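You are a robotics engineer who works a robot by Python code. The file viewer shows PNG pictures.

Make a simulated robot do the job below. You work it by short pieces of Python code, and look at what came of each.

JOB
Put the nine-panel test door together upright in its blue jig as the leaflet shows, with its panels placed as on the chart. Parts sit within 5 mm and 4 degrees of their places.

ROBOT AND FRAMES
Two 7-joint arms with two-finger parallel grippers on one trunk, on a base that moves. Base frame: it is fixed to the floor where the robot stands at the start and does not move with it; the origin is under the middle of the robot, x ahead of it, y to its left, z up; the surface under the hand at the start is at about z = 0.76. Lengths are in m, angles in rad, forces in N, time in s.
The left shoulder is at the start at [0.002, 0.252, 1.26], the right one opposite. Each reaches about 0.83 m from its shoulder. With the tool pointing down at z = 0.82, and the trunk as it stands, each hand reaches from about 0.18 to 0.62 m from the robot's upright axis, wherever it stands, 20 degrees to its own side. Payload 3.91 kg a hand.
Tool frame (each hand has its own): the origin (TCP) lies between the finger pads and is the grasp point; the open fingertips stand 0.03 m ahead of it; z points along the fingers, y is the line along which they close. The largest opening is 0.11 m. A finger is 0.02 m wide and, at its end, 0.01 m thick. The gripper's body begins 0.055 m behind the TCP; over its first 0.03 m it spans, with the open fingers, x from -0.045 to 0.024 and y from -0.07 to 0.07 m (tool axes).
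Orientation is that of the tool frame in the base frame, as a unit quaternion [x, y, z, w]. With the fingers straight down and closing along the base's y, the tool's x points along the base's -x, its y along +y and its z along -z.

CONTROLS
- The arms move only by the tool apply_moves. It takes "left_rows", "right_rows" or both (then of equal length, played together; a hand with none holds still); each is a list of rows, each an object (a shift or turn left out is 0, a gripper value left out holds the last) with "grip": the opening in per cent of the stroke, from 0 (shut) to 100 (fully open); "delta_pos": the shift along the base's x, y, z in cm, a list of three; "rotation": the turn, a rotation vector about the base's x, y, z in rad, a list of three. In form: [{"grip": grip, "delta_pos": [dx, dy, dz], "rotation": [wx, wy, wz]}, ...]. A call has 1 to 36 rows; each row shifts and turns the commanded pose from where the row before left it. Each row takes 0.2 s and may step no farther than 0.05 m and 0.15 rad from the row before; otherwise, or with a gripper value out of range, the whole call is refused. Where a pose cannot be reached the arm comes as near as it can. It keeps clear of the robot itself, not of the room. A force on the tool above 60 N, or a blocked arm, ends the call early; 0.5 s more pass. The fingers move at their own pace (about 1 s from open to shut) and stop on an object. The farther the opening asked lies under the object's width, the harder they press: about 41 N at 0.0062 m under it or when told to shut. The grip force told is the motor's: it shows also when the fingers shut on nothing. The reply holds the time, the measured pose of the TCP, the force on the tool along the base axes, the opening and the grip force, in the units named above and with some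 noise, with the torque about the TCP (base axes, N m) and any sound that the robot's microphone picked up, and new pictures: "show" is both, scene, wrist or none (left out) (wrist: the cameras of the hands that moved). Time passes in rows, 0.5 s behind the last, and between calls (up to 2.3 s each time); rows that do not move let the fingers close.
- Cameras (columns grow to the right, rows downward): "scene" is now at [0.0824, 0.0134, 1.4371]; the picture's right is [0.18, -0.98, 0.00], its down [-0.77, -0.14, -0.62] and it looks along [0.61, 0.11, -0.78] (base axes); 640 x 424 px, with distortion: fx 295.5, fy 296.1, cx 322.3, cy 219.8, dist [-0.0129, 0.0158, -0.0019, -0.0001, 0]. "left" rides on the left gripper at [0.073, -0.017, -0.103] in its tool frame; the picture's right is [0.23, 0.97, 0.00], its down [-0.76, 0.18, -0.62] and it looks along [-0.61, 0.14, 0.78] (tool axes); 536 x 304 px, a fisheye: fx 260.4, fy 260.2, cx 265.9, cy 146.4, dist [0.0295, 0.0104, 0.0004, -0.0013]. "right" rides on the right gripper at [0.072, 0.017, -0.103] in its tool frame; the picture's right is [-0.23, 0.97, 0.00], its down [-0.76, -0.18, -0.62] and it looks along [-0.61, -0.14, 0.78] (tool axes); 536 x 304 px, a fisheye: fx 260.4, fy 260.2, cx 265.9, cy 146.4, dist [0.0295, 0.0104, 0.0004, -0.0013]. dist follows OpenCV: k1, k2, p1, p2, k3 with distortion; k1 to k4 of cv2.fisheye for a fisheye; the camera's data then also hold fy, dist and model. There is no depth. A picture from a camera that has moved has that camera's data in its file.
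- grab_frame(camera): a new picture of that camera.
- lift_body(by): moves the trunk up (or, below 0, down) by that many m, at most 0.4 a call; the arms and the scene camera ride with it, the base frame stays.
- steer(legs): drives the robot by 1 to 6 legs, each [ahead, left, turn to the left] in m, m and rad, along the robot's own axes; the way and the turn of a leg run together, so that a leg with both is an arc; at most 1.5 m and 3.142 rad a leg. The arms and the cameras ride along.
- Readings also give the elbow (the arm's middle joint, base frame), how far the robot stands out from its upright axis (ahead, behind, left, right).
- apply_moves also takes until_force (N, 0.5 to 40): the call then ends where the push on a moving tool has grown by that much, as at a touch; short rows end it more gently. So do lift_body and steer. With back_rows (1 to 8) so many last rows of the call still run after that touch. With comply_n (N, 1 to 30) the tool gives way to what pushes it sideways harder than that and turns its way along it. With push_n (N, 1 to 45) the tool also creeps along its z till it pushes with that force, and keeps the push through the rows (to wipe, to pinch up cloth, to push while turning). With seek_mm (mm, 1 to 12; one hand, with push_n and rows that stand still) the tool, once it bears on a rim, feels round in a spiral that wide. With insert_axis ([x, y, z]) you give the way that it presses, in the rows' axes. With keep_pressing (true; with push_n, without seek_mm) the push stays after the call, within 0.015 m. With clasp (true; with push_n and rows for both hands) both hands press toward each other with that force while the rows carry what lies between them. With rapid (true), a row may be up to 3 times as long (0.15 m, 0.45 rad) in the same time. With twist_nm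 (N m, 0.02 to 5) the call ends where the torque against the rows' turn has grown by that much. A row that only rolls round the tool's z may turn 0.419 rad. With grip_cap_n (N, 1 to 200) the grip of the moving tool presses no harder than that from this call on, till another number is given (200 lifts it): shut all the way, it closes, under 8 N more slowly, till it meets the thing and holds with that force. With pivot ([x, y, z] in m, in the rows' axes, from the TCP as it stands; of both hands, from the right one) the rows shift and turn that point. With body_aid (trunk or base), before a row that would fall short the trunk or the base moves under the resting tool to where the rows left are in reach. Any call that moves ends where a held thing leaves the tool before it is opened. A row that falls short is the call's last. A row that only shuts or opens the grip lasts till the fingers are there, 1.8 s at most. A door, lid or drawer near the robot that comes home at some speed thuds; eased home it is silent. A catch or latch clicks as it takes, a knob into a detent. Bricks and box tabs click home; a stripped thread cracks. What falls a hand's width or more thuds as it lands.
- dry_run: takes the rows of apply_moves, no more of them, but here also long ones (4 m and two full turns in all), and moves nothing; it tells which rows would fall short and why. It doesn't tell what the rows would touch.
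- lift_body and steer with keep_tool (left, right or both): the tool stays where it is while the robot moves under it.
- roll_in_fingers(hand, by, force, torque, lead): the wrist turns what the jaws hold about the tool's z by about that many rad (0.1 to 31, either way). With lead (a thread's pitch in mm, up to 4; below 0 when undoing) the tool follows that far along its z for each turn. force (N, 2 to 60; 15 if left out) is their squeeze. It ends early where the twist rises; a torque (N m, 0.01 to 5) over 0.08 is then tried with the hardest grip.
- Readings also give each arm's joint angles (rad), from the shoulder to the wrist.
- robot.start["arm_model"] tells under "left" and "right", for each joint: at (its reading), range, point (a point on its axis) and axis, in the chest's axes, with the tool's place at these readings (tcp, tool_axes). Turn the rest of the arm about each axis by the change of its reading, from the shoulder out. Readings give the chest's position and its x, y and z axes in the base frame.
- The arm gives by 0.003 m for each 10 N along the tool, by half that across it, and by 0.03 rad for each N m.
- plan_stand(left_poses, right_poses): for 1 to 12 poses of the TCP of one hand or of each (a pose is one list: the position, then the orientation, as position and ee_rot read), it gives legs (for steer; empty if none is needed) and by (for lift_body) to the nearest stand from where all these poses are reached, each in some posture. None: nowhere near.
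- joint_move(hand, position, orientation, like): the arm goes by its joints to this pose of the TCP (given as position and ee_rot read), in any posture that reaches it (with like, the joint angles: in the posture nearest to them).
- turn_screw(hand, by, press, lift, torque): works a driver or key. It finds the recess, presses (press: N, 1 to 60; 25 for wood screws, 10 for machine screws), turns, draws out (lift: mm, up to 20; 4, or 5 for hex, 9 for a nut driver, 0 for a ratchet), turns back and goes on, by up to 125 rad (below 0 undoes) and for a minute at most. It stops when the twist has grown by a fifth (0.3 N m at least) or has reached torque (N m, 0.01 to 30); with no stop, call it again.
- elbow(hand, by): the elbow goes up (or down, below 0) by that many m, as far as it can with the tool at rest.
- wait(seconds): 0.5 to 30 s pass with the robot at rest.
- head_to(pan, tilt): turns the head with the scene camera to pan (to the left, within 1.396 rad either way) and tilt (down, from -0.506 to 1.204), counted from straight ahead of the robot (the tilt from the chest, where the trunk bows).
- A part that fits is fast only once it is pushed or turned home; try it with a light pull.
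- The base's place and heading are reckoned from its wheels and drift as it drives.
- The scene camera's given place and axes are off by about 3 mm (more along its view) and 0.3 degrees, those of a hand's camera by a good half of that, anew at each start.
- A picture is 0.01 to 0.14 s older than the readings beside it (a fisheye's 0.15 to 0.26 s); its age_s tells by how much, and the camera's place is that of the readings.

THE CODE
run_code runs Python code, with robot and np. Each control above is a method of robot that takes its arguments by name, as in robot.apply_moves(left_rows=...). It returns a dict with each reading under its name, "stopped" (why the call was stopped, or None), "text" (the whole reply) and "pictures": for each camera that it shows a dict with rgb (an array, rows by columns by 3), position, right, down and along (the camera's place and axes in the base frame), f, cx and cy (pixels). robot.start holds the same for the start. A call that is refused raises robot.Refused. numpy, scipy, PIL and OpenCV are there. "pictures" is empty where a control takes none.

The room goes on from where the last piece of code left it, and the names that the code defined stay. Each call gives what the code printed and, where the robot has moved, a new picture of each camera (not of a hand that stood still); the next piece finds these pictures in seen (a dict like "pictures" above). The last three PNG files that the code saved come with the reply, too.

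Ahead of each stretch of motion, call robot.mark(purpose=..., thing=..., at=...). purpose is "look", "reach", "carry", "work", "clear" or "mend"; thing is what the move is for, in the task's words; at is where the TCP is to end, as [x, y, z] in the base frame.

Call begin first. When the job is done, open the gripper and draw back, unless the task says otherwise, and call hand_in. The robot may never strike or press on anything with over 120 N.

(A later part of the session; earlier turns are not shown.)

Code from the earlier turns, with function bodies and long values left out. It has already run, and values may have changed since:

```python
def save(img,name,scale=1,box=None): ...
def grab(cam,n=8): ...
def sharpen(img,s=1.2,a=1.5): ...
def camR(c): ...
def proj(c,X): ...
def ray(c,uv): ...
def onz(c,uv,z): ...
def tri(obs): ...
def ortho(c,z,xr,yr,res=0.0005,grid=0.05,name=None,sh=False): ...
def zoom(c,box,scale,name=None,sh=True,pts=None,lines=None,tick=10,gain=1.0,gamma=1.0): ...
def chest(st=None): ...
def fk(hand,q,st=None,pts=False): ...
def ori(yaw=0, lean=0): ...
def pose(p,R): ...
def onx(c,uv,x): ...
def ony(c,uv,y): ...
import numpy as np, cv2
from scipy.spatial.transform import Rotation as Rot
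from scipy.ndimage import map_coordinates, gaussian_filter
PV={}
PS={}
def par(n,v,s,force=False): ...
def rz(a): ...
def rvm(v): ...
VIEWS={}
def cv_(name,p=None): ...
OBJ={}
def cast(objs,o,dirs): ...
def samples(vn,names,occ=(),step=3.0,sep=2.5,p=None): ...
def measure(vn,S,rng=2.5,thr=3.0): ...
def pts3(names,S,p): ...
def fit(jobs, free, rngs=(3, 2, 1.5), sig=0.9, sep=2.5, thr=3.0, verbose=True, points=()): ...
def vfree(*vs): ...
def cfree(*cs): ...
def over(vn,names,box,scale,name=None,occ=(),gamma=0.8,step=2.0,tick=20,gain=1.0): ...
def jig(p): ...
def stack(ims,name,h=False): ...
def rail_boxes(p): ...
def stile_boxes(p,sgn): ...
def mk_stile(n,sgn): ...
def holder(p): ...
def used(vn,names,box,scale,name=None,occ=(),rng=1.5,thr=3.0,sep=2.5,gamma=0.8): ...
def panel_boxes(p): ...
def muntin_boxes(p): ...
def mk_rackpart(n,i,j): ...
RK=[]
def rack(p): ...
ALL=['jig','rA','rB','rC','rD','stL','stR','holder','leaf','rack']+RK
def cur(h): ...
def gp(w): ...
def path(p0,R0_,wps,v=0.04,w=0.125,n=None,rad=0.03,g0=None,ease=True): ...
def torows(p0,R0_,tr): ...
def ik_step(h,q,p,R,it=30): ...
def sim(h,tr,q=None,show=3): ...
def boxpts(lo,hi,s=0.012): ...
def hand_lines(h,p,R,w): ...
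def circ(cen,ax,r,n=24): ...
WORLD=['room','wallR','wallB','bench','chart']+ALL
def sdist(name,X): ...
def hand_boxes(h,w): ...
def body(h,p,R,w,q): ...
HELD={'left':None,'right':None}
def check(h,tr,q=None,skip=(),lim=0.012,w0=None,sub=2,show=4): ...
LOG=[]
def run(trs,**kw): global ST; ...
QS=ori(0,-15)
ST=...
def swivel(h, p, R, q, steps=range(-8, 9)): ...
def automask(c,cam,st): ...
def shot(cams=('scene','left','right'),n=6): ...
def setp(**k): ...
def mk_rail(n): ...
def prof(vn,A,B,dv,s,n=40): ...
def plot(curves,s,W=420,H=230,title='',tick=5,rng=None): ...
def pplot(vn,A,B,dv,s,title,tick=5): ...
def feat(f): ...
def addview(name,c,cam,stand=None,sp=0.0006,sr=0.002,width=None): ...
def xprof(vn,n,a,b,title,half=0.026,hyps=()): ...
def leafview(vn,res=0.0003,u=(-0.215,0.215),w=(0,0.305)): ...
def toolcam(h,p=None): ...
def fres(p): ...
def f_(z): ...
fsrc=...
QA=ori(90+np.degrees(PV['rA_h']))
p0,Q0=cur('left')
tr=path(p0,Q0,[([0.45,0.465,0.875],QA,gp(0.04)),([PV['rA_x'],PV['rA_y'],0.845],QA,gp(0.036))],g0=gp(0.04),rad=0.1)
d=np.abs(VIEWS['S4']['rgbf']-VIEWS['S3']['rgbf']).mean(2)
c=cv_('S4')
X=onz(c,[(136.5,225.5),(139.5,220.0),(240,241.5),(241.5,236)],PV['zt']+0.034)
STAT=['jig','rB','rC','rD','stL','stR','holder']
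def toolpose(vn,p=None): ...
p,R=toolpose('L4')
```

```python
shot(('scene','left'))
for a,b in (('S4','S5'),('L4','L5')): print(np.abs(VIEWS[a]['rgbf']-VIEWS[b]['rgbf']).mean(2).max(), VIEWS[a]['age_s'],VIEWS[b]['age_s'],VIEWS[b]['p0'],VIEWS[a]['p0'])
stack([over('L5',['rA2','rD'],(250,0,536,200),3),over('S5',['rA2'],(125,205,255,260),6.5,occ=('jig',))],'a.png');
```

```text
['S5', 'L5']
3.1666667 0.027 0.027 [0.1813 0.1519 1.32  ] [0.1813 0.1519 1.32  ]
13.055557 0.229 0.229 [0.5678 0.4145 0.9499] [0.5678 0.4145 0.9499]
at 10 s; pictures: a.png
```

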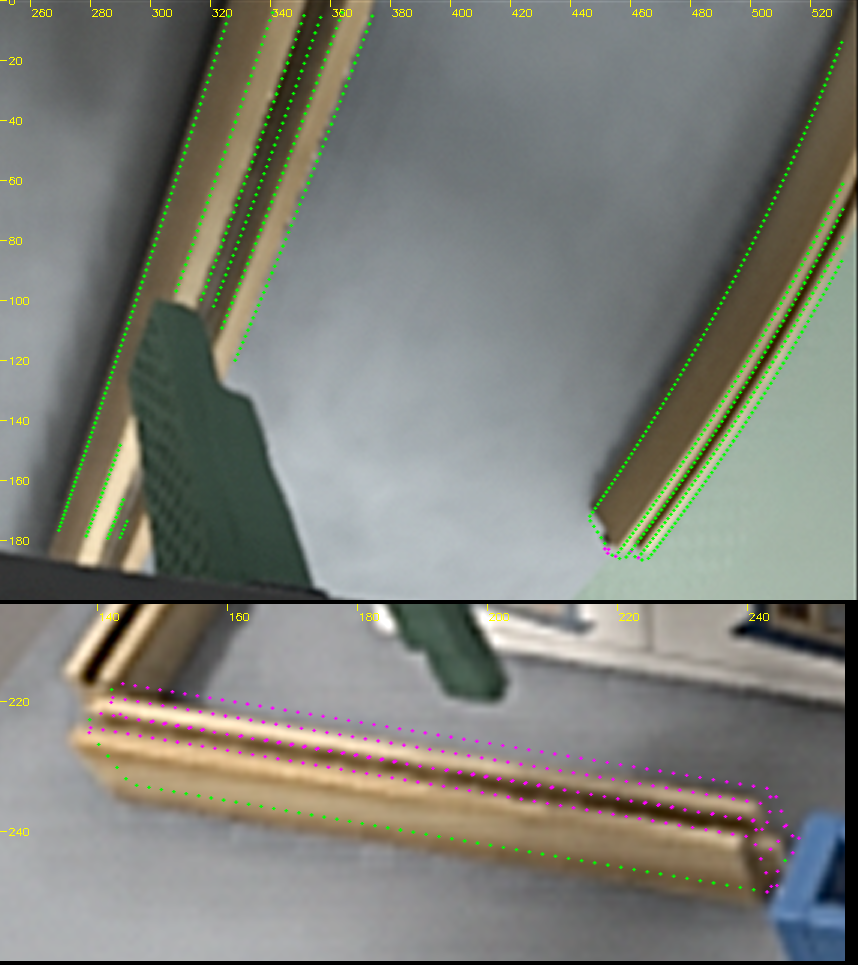

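```python
def rest(s=0.5):
    global ST
    r=robot.wait(seconds=s); ST={**ST,**{k:v for k,v in r.items() if k!='pictures'}}; return r
r=rest(1.0); print(r['time_s'],r['left_position'],r['left_ee_rot'],r['right_position'],r['right_ee_rot'])
shot(('scene','left'))
c=cv_('S6'); 
stack([over('L6',['rA2','rD'],(250,0,536,200),3),over('S6',['rA2'],(115,205,255,260),6.5,occ=('jig',))],'a.png');
```

```text
11.3 [0.5509, 0.4896, 0.8459] [-0.704, 0.71, -0.001, 0.002] [0.6362, -0.0088, 1.1338] [-0.002, 0.992, 0.004, 0.128]
['S6', 'L6']
at 11 s; pictures: scene, a.png
```

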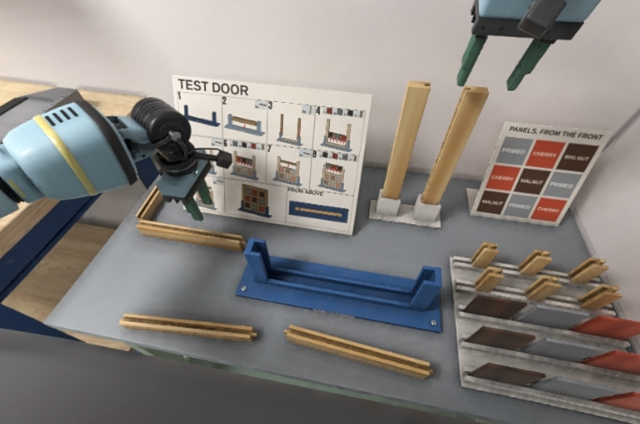

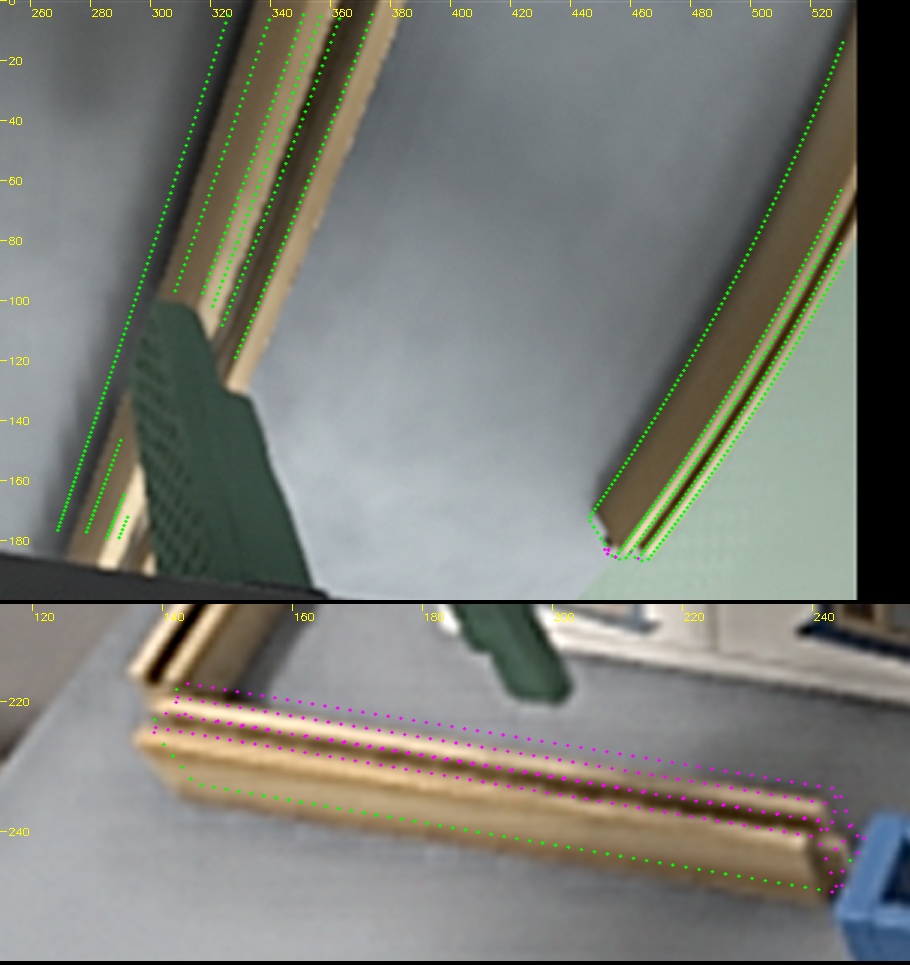

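```python
setp(rA2_x=0.5075,rA2_y=0.510,rA2_h=-0.008)
fit([('S6',STAT+RK,('leaf','rA2')),('L6',['rD'],())],vfree('S6','L6'),rngs=(2,))
fit([('S6',STAT+RK+['rA2'],('leaf',)),('L6',['rD','rA2'],())],['rA2_x','rA2_y','rA2_h']+vfree('S6','L6'),rngs=(3,2,1.5),sep=1.6)
p,R=toolpose('L6'); print(p,(R*QA.inv()).as_rotvec(),cur('left')[0])
stack([over('L6',['rA2','rD'],(250,0,536,200),2.5),over('S6',['rA2'],(125,210,255,255),8,occ=('jig',))],'a.png');
```

```text
S6:1654/0.14 L6:237/0.25

S6:2116/0.14 L6:403/0.30
rA2_x=507.3(0.2); rA2_y=511.6(1.1); rA2_h=-6.4(1.8)
[0.5513 0.4876 0.8457] [-0.0016 -0.0054  0.0015] [0.5509 0.4896 0.8459]
at 11 s; pictures: a.png
```

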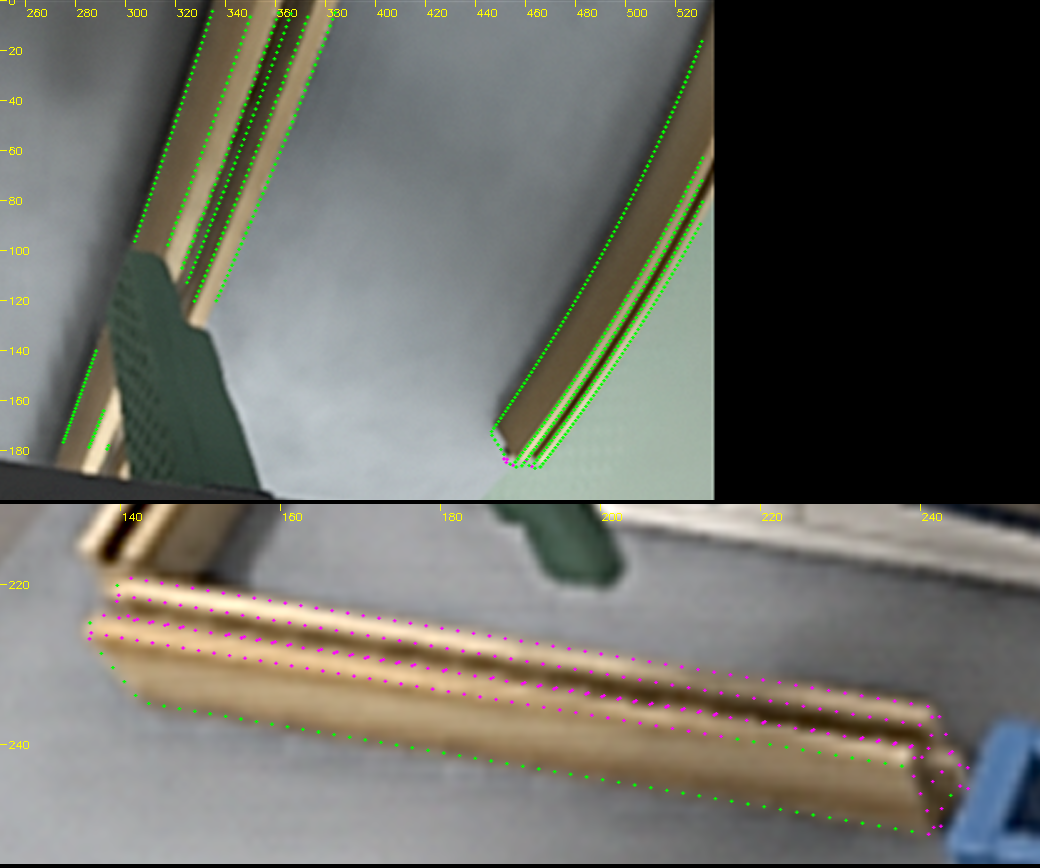

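```python
EST={h:cur(h) for h in ('left','right')}
def rd(h): return np.array(ST[h+'_position'],float),Rot.from_quat(ST[h+'_ee_rot'])
def cur(h): return EST[h][0].copy(),EST[h][1]
def run(trs,still=0,**kw):
    global ST
    n=max(len(t) for t in trs.values())+still; a={}
    for h,tr in trs.items():
        p0,Q0=cur(h); rows=torows(p0,Q0,tr); rows+=[{'delta_pos':[0,0,0]} for _ in range(n-len(rows))]; a[h+'_rows']=rows
    r=robot.apply_moves(**a,**kw); ST={**ST,**{k:v for k,v in r.items() if k!='pictures'}}; LOG.append((a,kw,dict(ST)))
    print('t',r['time_s'],'stopped:',r['stopped'],{k:v for k,v in r.items() if k not in robot.start and k not in('pictures',) and 'allow' not in k})
    for h,tr in trs.items():
        p,R=rd(h); dp=p-tr[-1][0]; dr=(R*tr[-1][1].inv()).as_rotvec()
        print(h,'p',p,'dp mm',np.round(dp*1000,1),'dr mrad',np.round(dr*1000,1),'F',r[h+'_wrist_force'],'T',r[h+'_wrist_torque'],'w',r[h+'_gripper_width'],r[h+'_grip_force'],'q',r[h+'_joint angles'],'elb',r[h+'_elbow'])
        far=np.linalg.norm(tr[-1][0]-EST[h][0])>0.08
        k=1.0 if (r['stopped'] or np.abs(dp).max()>0.0035) else (0.6 if far else 0.3)
        EST[h]=(tr[-1][0]+k*dp,Rot.from_rotvec(dr*max(k,0.3))*tr[-1][1])
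    return r
def gripping(tr,g): return tr+[(tr[-1][0],tr[-1][1],g)]
p,R=toolpose('L6'); EST['left']=(np.array([0.5512,0.4886,0.8458]),Rot.from_rotvec([-0.002,-0.0035,0.001])*QA)
WORLD.remove('rA'); WORLD.append('rA2')
QA2=ori(90+np.degrees(PV['rA2_h'])); G=np.array([PV['rA2_x'],PV['rA2_y'],0.8087])
p0,Q0=cur('left')
tr=path(p0,Q0,[(G+[0,0,0.03],QA2),(G,QA2)],g0=gp(0.036),v=0.018,rad=0.012)
check('left',tr,lim=0.01)
robot.mark(purpose='reach',thing='bottom rail',at=list(G))
run({'left':gripping(tr,0)},still=1); shot(('scene','left'));
```

```text
3 tcp [0.511 0.51  0.837] q [ 1.59  1.02 -1.36  1.63 -1.8   1.44 -0.97] elb [0.245 0.659 1.075] err 0.0000
6 tcp [0.507 0.512 0.809] q [ 1.55  1.01 -1.38  1.61 -1.82  1.38 -0.98] elb [0.243 0.657 1.065] err 0.0000
left 7 rows; near: {'finger-rA2': '8@4'} maxerr 0.0000
t 13.9 stopped: None {'left_mean force': [0.13, 0.02, 0.04], 'right_mean force': [0.19, -0.01, 0.06]}
left p [0.5074 0.5115 0.8093] dp mm [ 0.1 -0.1  0.6] dr mrad [ 7.1 -4.3 -3.5] F [0.0, 0.5, 0.7] T [0.01, 0.0, 0.03] w 0.0192 41.0 q [1.543, 1.002, -1.372, 1.602, -1.836, 1.384, -0.981] elb [0.2439, 0.6562, 1.067]
['S7', 'L7']
at 14 s; pictures: scene, left
```

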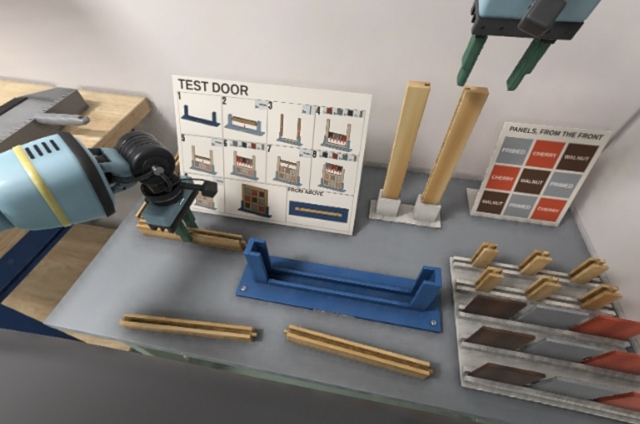

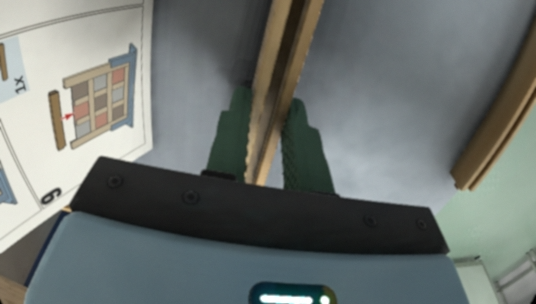

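```python
fsrc=fsrc.replace("if (f[0]=='v' and f[1:].rsplit('_',1)[0] in VIEWS) else None\n","if (len(jobs)>6 and f[0]=='v' and f[1:].rsplit('_',1)[0] in VIEWS) else None\n"); exec(fsrc)
CURV={}; REL={}
def hold(h,name,Ro,to,boxf,vn,sig=(0.001,0.0004,0.001,0.004,0.006,0.004)):
    p,R=toolpose(vn); Rm=R.as_matrix(); REL[name]=(Rm.T@Ro,Rm.T@(to-p),boxf); CURV[h]=vn
    for i in range(3): par(f'{name}_t{i}',0,sig[i],True); par(f'{name}_r{i}',0,sig[3+i],True)
    def f(p_):
        tp,tR=toolpose(CURV[h],p_); Rr,pr=relpose(name,p_); Rm=tR.as_matrix(); return Rm@Rr,tp+Rm@pr,boxf(p_)
    OBJ[name]=f; sync(h,name)
def relpose(name,p=None):
    p=p or PV; Rr,pr,_=REL[name]; D=rvm([p[f'{name}_r{i}'] for i in range(3)]); return D@Rr,D@pr+np.array([p[f'{name}_t{i}'] for i in range(3)])
def sync(h,name): HELD[h]=(name,*relpose(name),REL[name][2](PV))
def ofree(n): return [f'{n}_{k}{i}' for k in 'tr' for i in range(3)]
def tool_for(name,Ro,to):
    Rr,pr=relpose(name); Rm=Ro@Rr.T; return to-Rm@pr,Rot.from_matrix(Rm)
def J(x,y,z):
    R,t,_=OBJ['jig'](PV); return R@np.array([x,y,z+PV['jpt']])+t
def JR(): return rz(PV['jh'])
def objerr(name,Ro,to,pts=((0,0,0),)):
    R,t,_=OBJ[name](PV); print(name,'rot err mrad',np.round(Rot.from_matrix(Ro.T@R).as_rotvec()*1000,1),'pos err mm',[np.round(Ro.T@(R@np.array(a)+t-Ro@np.array(a)-to)*1000,2) for a in pts])
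fit([('S7',STAT+RK,('leaf','rA2')),('L7',['rD'],())],vfree('S7','L7'),rngs=(2,))
for k in 'xyh': par('rA3_'+k,PV['rA2_'+k],{'x':.001,'y':.0003,'h':.005}[k],True)
mk_rail('rA3')
fit([('S7',STAT+RK+['rA3'],('leaf',)),('L7',['rD','rA3'],())],['rA3_x','rA3_y','rA3_h']+vfree('S7','L7'),rngs=(3,2,1.5),sep=2.0)
print(toolpose('L7')[0],(toolpose('L7')[1]*QA2.inv()).as_rotvec())
Ro,to,_=OBJ['rA3'](PV); hold('left','hA',Ro,to,rail_boxes,'L7'); print(relpose('hA')[1],Rot.from_matrix(relpose('hA')[0]).as_quat())
WORLD.remove('rA2'); EST['left']=toolpose('L7')
pT,QT=tool_for('hA',JR(),J(0,0,0)); print(pT,(QT*ori(90).inv()).as_rotvec())
p0,Q0=cur('left')
tr=path(p0,Q0,[(p0+[0,0,0.06],Q0),([0.495,0.39,0.955],Q0),(pT+[0,0.0,0.14],QT),(pT+[0,0,0.021],QT)],rad=[0.04,0.06,0.04],v=0.036)
check('left',tr,lim=0.015);
```

```text
S7:1645/0.14 L7:196/0.28

S7:1766/0.13 L7:249/0.20
rA3_x=507.9(0.3); rA3_y=511.6(0.3); rA3_h=-5.8(2.3)
[0.5104 0.5121 0.8099] [ 0.008  -0.0041 -0.0023]
[0.001  0.0027 0.0484] [-0.7061  0.7081  0.0014 -0.0043]
[0.4453 0.1672 0.8179] [ 0.008  -0.0041 -0.0114]
3 tcp [0.506 0.474 0.896] q [ 1.68  1.   -1.32  1.75 -1.76  1.58 -0.85] elb [0.256 0.655 1.09 ] err 0.0000
7 tcp [0.487 0.356 0.954] q [ 1.78  0.78 -1.29  1.87 -1.7   1.73 -0.52] elb [0.312 0.605 1.1  ] err 0.0000
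11 tcp [0.458 0.222 0.957] q [ 1.81  0.45 -1.33  1.86 -1.72  1.77 -0.21] elb [0.367 0.511 1.093] err 0.0000
15 tcp [0.445 0.167 0.877] q [ 1.7   0.31 -1.45  1.77 -1.87  1.65 -0.16] elb [0.371 0.465 1.052] err 0.0000
17 tcp [0.445 0.167 0.839] q [ 1.64  0.31 -1.49  1.73 -1.93  1.59 -0.18] elb [0.365 0.464 1.034] err 0.0000
left 18 rows; near: {'held-room': '6@0', 'held-jig': '8@17'} maxerr 0.0000
at 14 s; pictures: none, as the robot has not moved
```

```python
a=over('L7',['hA','rD'],(200,0,536,200),3.2)
Rr,pr,bf=REL['hA']; REL['hA']=(Rr,pr*[1,0,1],bf)
fit([('L7',['hA'],())],ofree('hA'),rngs=(3,2,1.5)); print(relpose('hA')[1],np.round([PV[k]*1000 for k in vfree('L7')],1))
stack([a,over('L7',['hA','rD'],(200,0,536,200),3.2)],'a.png');
```

```text
L7:198/0.59
hA_t0=-0.0(1.0); hA_t1=0.1(0.2); hA_t2=-0.2(0.7); hA_r0=4.4(3.3); hA_r1=1.0(5.7); hA_r2=2.2(1.9)
[ 0.001  -0.0001  0.0482] [-1.5 -0.   0.4 -2.  -2.3 -1.1]
at 14 s; pictures: a.png
```

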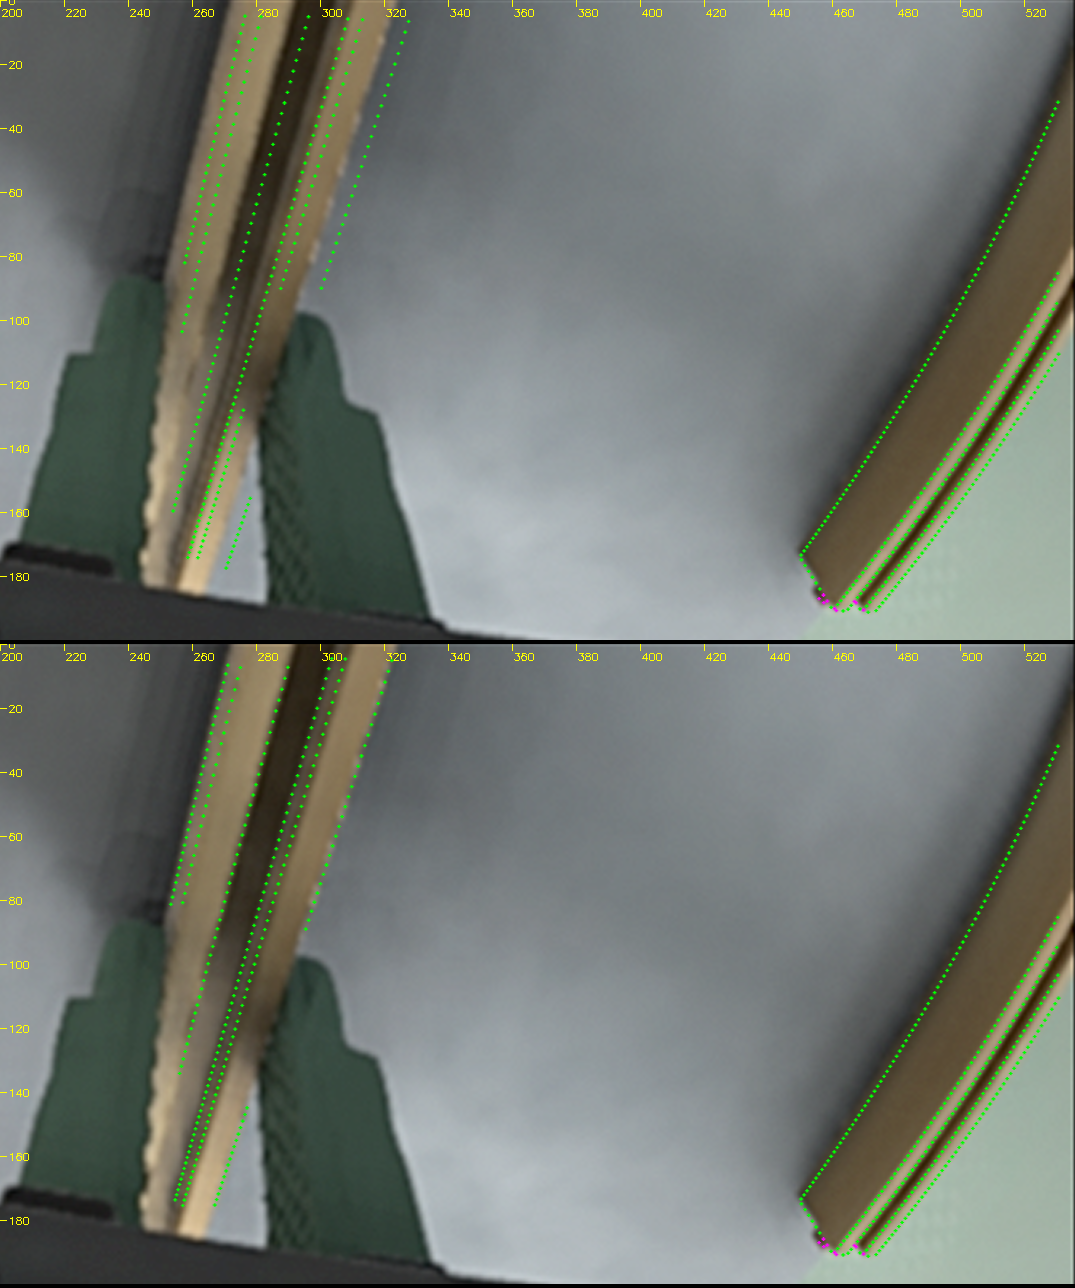

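```python
def tprof(vn,xa,xb,z,half=0.016,marks=(),title=''):
    h=VIEWS[vn]['cam']; c=toolcam(h); s=np.arange(-half,half,0.00005)
    X=np.linspace([xa,0,z],[xb,0,z],40)[None]+s[:,None,None]*np.array([0,1,0]); uv=proj(c,X); f=VIEWS[vn]['rgbf']
    P=np.stack([map_coordinates(f[...,k].astype(np.float32),[uv[...,1],uv[...,0]],order=3) for k in range(3)],-1).mean(1)
    im=plot([(P.mean(1),(0,0,0)),(P[:,0]-P[:,2]+40,(255,0,0))],s,W=640,H=220,title=title or f'{vn} x {xa}..{xb}',tick=2); o=c['position']
    for y,zz,col in marks:
        yy=o[1]+(y-o[1])*(z-o[2])/(zz-o[2]); j=int((yy+half)/(2*half)*639); cv2.line(im,(j,14),(j,205),col,1)
    return im
g=(0,160,0);b=(0,0,255); z=0.0144
mk=[(-.01,z,g),(.01,z,g),(-.0036,z,g),(.0036,z,g),(-.01,z+.034,b),(.0036,z+.01,b)]
stack([np.hstack([tprof('L7',0.045,0.057,z,marks=mk),tprof('L7',0.025,0.04,z,marks=mk)]),np.hstack([tprof('L7',-0.01,0.005,z,marks=mk),tprof('L7',-0.045,-0.03,z,marks=mk)])],'a.png')
zoom(VIEWS['L7'],(240,0,340,110),9,'b.png',sh=False,gamma=0.7);
```

```text
at 14 s; pictures: a.png, b.png
```

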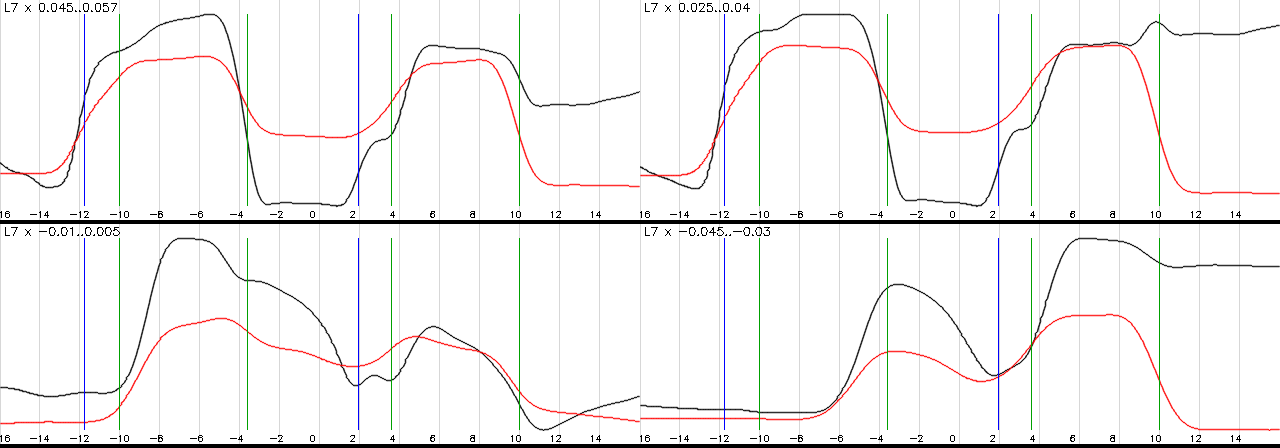

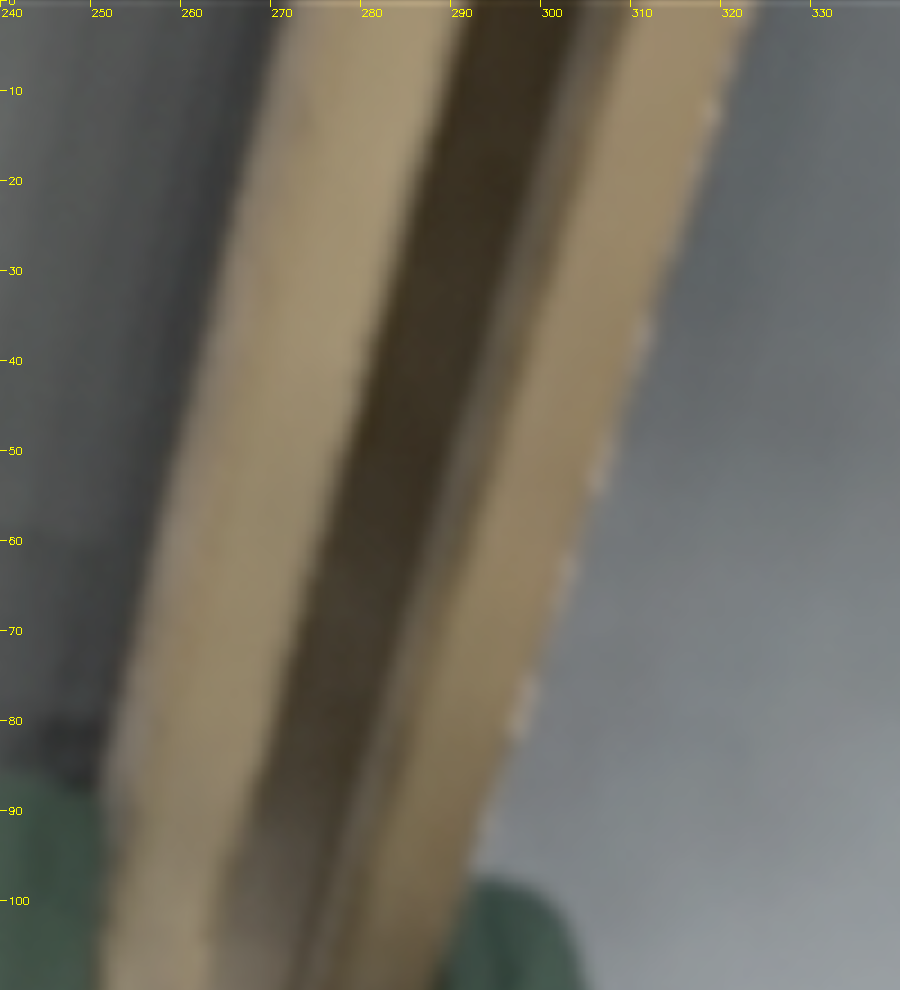

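```python
def align(name,axis=0):
    # the jaws square the part: its local `axis` lies along the tool's y and its middle plane at y=0
    Rr,pr,bf=REL[name]; a=Rr[:,axis]; tgt=np.array([0,np.sign(a[1]),0.]); v=np.cross(a,tgt); D=rvm(v)
    pr=D@pr; pr[1]=0; REL[name]=(D@Rr,pr,bf)
    for k in ofree(name): PV[k]=0
    PS[name+'_t1']=0.0002; PS[name+'_r0']=0.003; PS[name+'_r2']=0.002
setp(rgd=0.010)
align('hA'); sync('left','hA'); print(relpose('hA'))
EST['left']=(np.array([0.5076,0.5118,0.8096]),Rot.from_rotvec([0.0075,-0.0042,-0.001])*QA2)
pT,QT=tool_for('hA',JR(),J(0,0,0)); print(pT,(QT*ori(90).inv()).as_rotvec())
p0,Q0=cur('left')
tr=path(p0,Q0,[(p0+[0,0,0.06],Q0),([0.495,0.39,0.955],Q0),(pT+[0,0.0,0.14],QT),(pT+[0,0,0.021],QT)],rad=[0.04,0.06,0.04],v=0.036)
check('left',tr,lim=0.015,show=0)
robot.mark(purpose='carry',thing='bottom rail into the jig',at=list(pT))
run({'left':tr},still=1); v=shot(('scene','left')); CURV['left']=v[1]
```

```text
(array([[-0.    , -1.    , -0.0081],
       [-1.    ,  0.    , -0.    ],
       [ 0.    ,  0.0081, -1.    ]]), array([0.001 , 0.    , 0.0484]))
[0.4427 0.1673 0.8179] [ 0.0081 -0.     -0.0085]
left 18 rows; near: {'held-room': '6@0', 'held-jig': '8@17'} maxerr 0.0000
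t 17.9 stopped: None {}
left p [0.4424 0.1675 0.8392] dp mm [-0.3  0.2  0.3] dr mrad [-9.4  7.1  2.9] F [0.9, 1.3, -0.3] T [-0.01, -0.02, -0.01] w 0.0192 41.4 q [1.642, 0.314, -1.503, 1.728, -1.92, 1.578, -0.18] elb [0.3626, 0.4619, 1.0349]
['S8', 'L8']
at 18 s; pictures: scene, left
```

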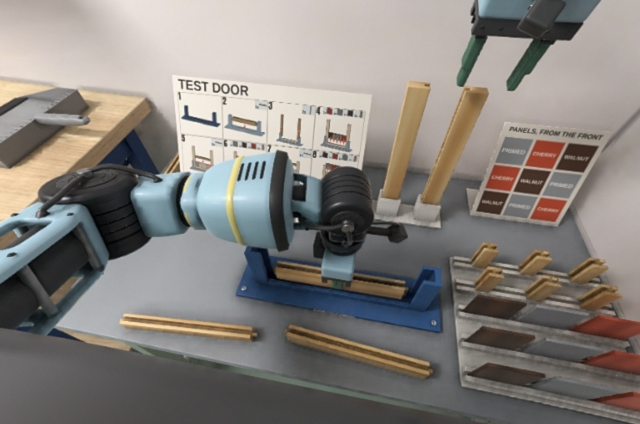

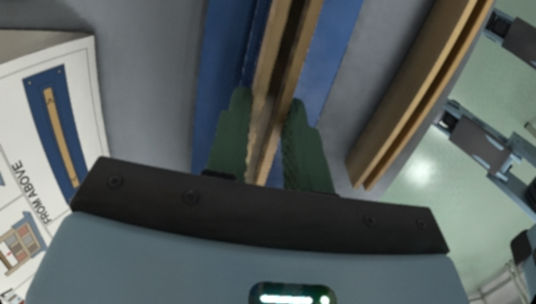

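```python
fit([('S8',STAT+RK,('leaf','hA')),('L8',['jig','rC'],('hA',))],vfree('S8','L8'),rngs=(4,2.5,1.5))
fit([('S8',STAT+RK+['hA'],('leaf',)),('L8',['jig','rC','hA'],())],vfree('S8','L8')+ofree('hA'),rngs=(2,1.5),sep=1.8)
print(np.round([PV[k]*1000 for k in vfree('L8')],1)); objerr('hA',JR(),J(0,0,0),[(0,-0.12,0),(0,0.12,0)])
stack([over('L8',['jig','rC','hA'],(180,0,500,200),3.4),over('S8',['jig','hA'],(235,235,450,335),5.1)],'a.png')
stack([zoom(cv_('L8'),(10,55,100,215),5,sh=True,gamma=0.8),zoom(cv_('L8'),(335,130,410,200),10,gamma=0.6)],'b.png',h=True);
```

```text
S8:1419/0.15 L8:451/0.25

S8:1654/0.15 L8:646/0.27
hA_t0=-0.1(0.7); hA_t1=-0.0(0.1); hA_t2=-0.0(0.4); hA_r0=1.1(2.7); hA_r1=-2.4(3.9); hA_r2=-2.2(1.2)
[-0.3  1.5 -1.2 -4.2  1.3  0.5]
hA rot err mrad [-4.3  5.5  4.1] pos err mm [array([ 0.33,  0.51, 24.15]), array([-0.66,  0.5 , 23.13])]
at 18 s; pictures: a.png, b.png
```

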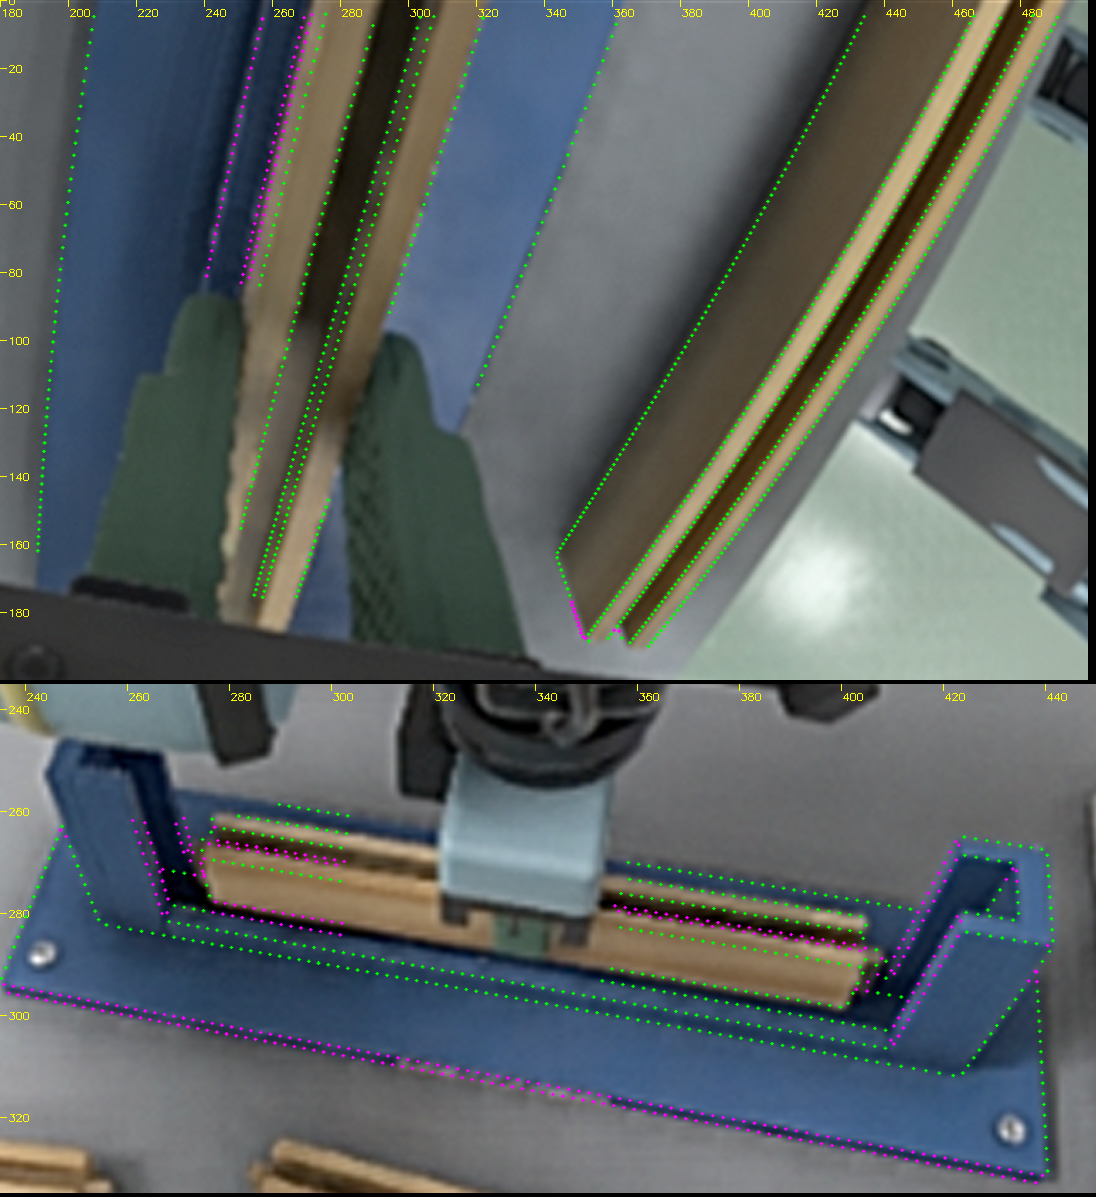

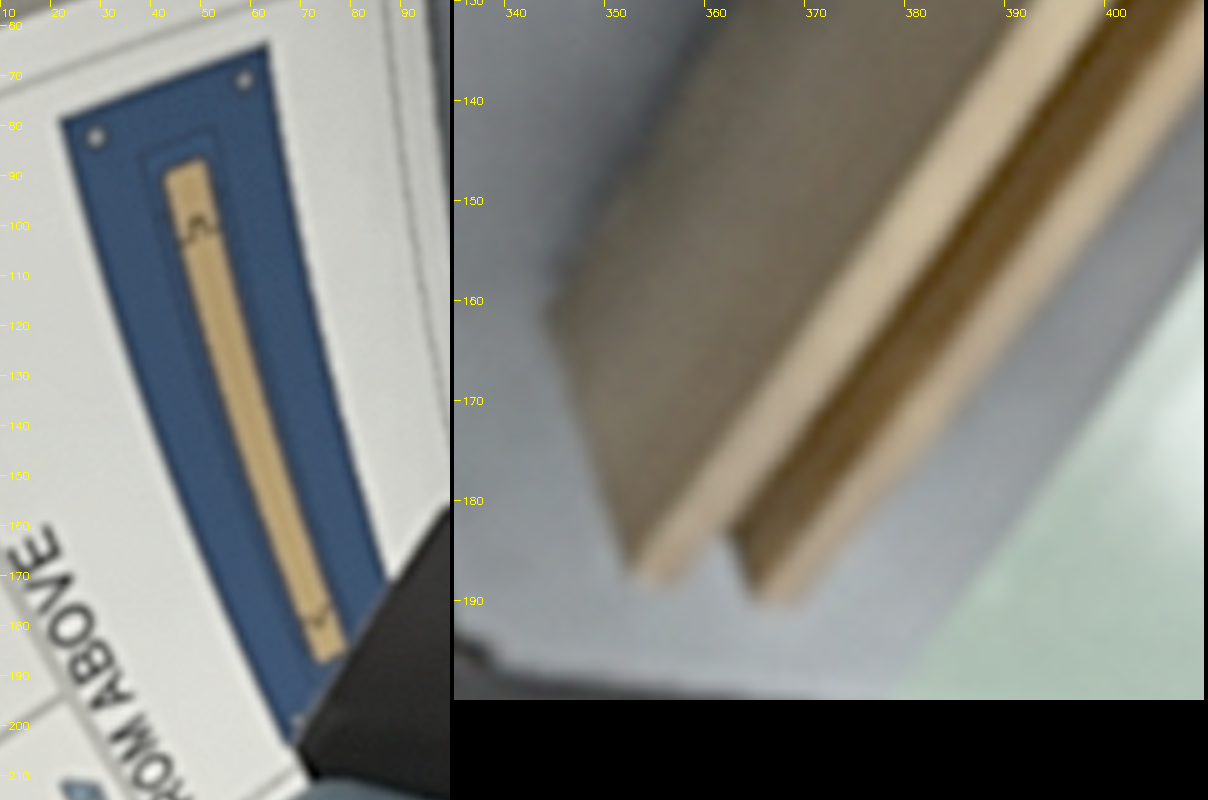

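```python
def yprof(vn,name,x,z0,z1,yc,half=0.012,marks=()):
    R,t,_=OBJ[name](PV); s=np.arange(-half,half,0.0001)
    P=prof(vn,R@[x,yc,z0]+t,R@[x,yc,z1]+t,R[:,1],s)
    im=plot([(P.mean(1),(0,0,0)),(P[:,0]-P[:,2]+80,(255,0,0))],s+yc,W=420,H=200,title=f'{vn} {name} x{x}',tick=2)
    for m in marks: j=int((m-yc+half)/(2*half)*419); cv2.line(im,(j,14),(j,185),(0,160,0),1)
    return im
L=PV['rL'];H=PV['rH'];T=PV['jtip']
ims=[yprof('S8','hA',-0.01,0.004,0.028,L,marks=[L]),yprof('S8','hA',-0.01,0.004,0.028,-L,marks=[-L]),yprof('S8','hA',0.007,H-0.0005,H,L,marks=[L]),
     yprof('S8','hA',0.007,H-0.0005,H,-L,marks=[-L]),yprof('S6','jig',-0.0177,0.06,0.11,T,marks=[T]),yprof('S6','jig',-0.0177,0.07,0.11,-PV['jout'],marks=[-PV['jout']])]
stack([np.hstack(ims[:3]),np.hstack(ims[3:])],'a.png')
stack([over('S8',['jig','hA'],(258,252,292,286),16,step=1.5),over('S8',['jig','hA'],(388,272,422,306),16,step=1.5)],'b.png',h=True);
```

```text
at 18 s; pictures: a.png, b.png
```

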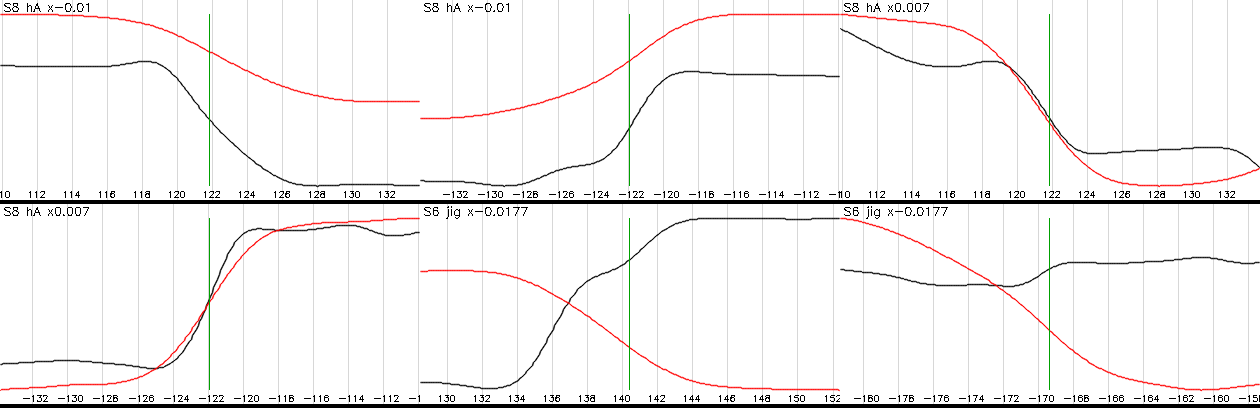

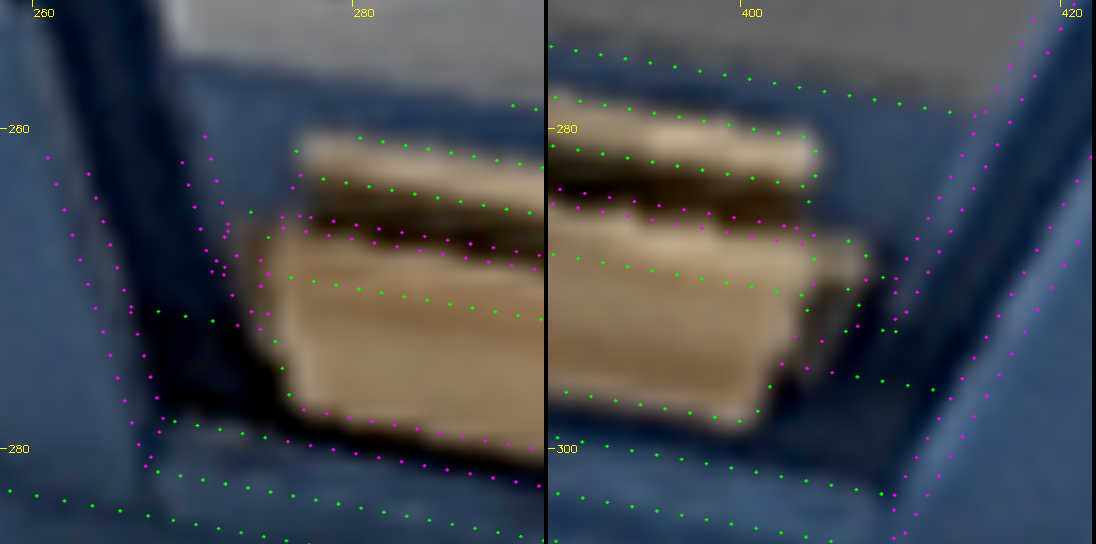

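```python
def descend(h,pT,QT,steps,over_=0.0015,nfix=2):
    """straight down onto pT (tool pose), lateral and turn errors taken out in the first nfix rows; steps: list of (height above pT, mm per row)"""
    p0,Q0=cur(h); z=p0[2]-pT[2]; zs=[]
    for top,st in steps:
        n=int(np.ceil((z-top)/(st/1000)-1e-6))
        if n>0: zs+=list(np.linspace(z,top,n+1)[1:]); z=top
    dr=(QT*Q0.inv()).as_rotvec(); tr=[]
    for i,z in enumerate(zs):
        s=min(1,(i+1)/nfix); q=p0+s*(pT-p0); q[2]=pT[2]+z; tr.append((q,Rot.from_rotvec(dr*s)*Q0,None))
    return tr
EST['left']=toolpose('L8')
pT,QT=tool_for('hA',JR(),J(0,0.00015,0)); print(pT-EST['left'][0],(QT*EST['left'][1].inv()).as_rotvec())
tr=descend('left',pT,QT,[(0.017,3.5),(0.011,2),(0.003,4),(-0.004,1.5)])
robot.mark(purpose='carry',thing='bottom rail into the jig',at=list(pT))
r=run({'left':tr},until_force=5); print(r['text'][:200]); v=shot(('scene','left')); CURV['left']=v[1]
```

```text
[-0.0001 -0.0006 -0.0236] [ 0.0042 -0.0055 -0.0041]
t 20.2 stopped: stopped in row 9 (left hand): the force on the tool changed by as much as was asked; the commanded pose now lies on the row's line, as far along as the tool got {'stopped in row 9 (left hand)': "the force on the tool changed by as much as was asked; the commanded pose now lies on the row's line, as far along as the tool got"}
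left p [0.4417 0.1667 0.8186] dp mm [-1.  -0.6  4.7] dr mrad [ 2.8 -3.9 -0.6] F [-0.3, -0.7, 0.2] T [0.11, 0.05, -0.02] w 0.0192 41.4 q [1.618, 0.304, -1.529, 1.703, -1.957, 1.552, -0.19] elb [0.3598, 0.4603, 1.0278]
time_s: 20.2
left_position: [0.4417, 0.1667, 0.8186]
left_ee_rot: [-0.703, 0.711, 0.002, 0.004]
left_wrist_force: [-0.3, -0.7, 0.2]
left_wrist_torque: [0.11, 0.05, -0.02]
left_gripper_width: 0.0192
le
['S9', 'L9']
at 20 s; pictures: scene, left
```

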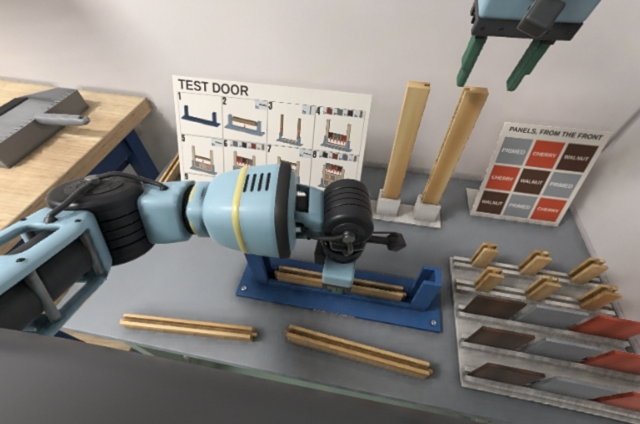

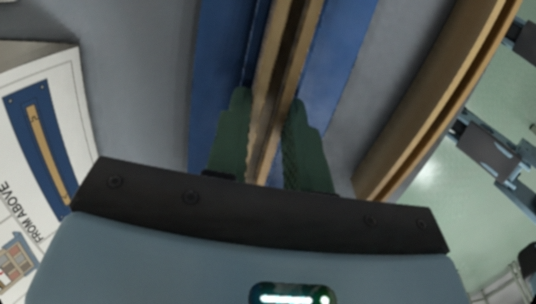

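```python
fit([('S9',STAT+RK,('leaf','hA')),('L9',['jig','rC'],('hA',))],vfree('S9','L9'),rngs=(4,2.5,1.5))
fit([('S9',STAT+RK+['hA'],('leaf',)),('L9',['jig','rC','hA'],())],vfree('S9','L9')+ofree('hA'),rngs=(2,1.5),sep=1.8)
print(np.round([PV[k]*1000 for k in vfree('L9')],1)); objerr('hA',JR(),J(0,0,0),[(0,-0.12,0),(0,0.12,0)])
v=shot(('right',)); 
fit([(v[0],['stL','stR'],())],vfree(v[0]),rngs=(3,2,1.5)); print(np.round([PV[k]*1000 for k in vfree(v[0])],1)); print(toolpose(v[0])[0],(toolpose(v[0])[1]*QS.inv()).as_rotvec(),rd('right')[0])
stack([over(v[0],['stL','stR'],(230,0,430,130),5),over('S9',['jig','hA'],(235,235,450,335),4.6)],'a.png');
```

```text
S9:1381/0.14 L9:484/0.27

S9:1592/0.15 L9:655/0.29
hA_t0=-0.5(0.9); hA_t1=-0.2(0.1); hA_t2=-1.4(0.4); hA_r0=1.5(2.8); hA_r1=-1.0(4.2); hA_r2=-2.0(1.3)
[ 0.7 -0.2  0.5 -1.5  0.4 -0.9]
hA rot err mrad [ 0.6 -3.8 -1.4] pos err mm [array([-0.03, -1.51,  2.58]), array([ 0.29, -1.51,  2.74])]
['R10']
R10:186/0.27

[ 0.2  0.5  0.4 -1.4  0.6  0.5]
[ 0.6364 -0.0096  1.1338] [0.0082 0.0063 0.0028] [ 0.6362 -0.0088  1.1337]
at 20 s; pictures: a.png
```

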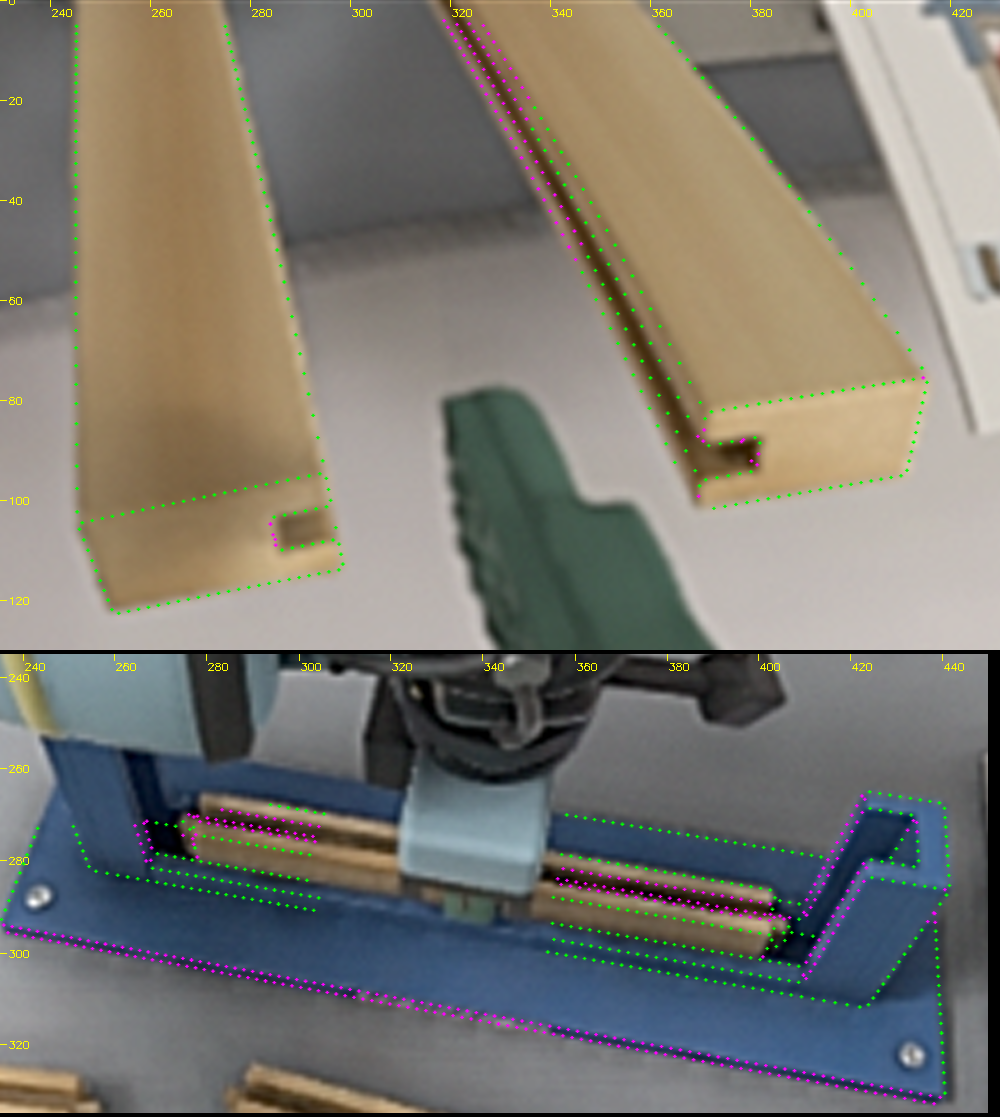

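```python
def edge1d(vn,A,B,dv,half=0.005,ch='Y'):
    s=np.arange(-half,half,0.00005); P=prof(vn,A,B,dv,s); y=P.mean(1) if ch=='Y' else P[:,0]-P[:,2]
    g=np.abs(np.gradient(gaussian_filter(y,6))); i=g[10:-10].argmax()+10; m=(g>0.5*g[i]); lo=i;hi=i
    while lo>0 and m[lo-1]: lo-=1
    while hi<len(s)-1 and m[hi+1]: hi+=1
    return float((s[lo:hi+1]*g[lo:hi+1]).sum()/g[lo:hi+1].sum()*1000)
def rail_ends(vn,zb,H,x0=0.0):
    out=[]
    for sg in (1,-1):
        L=sg*PV['rL']
        out.append([round(edge1d(vn,J(x0+a,L,z0),J(x0+b,L,z1),JR()[:,1],ch=c),2) for (a,b,z0,z1) in ((0.0055,0.0085,zb+H,zb+H),(-0.01,-0.01,zb+H-0.014,zb+H-0.002)) for c in 'YC'])
    print(vn,'ends (left,right) offsets mm',out,'centre',np.round(np.mean(out,0),2)); return out
rail_ends('S8',0.0236,0.035); rail_ends('S9',0.0,0.0355);
```

```text
S8 ends (left,right) offsets mm [[-0.17, -0.46, -0.27, 1.06], [0.88, 0.78, 1.1, 0.25]] centre [0.36 0.16 0.42 0.66]
S9 ends (left,right) offsets mm [[-0.21, -0.15, 1.25, 0.82], [-0.57, -0.72, -0.15, -0.7]] centre [-0.39 -0.44  0.55  0.06]
at 20 s; pictures: none, as the robot has not moved
```

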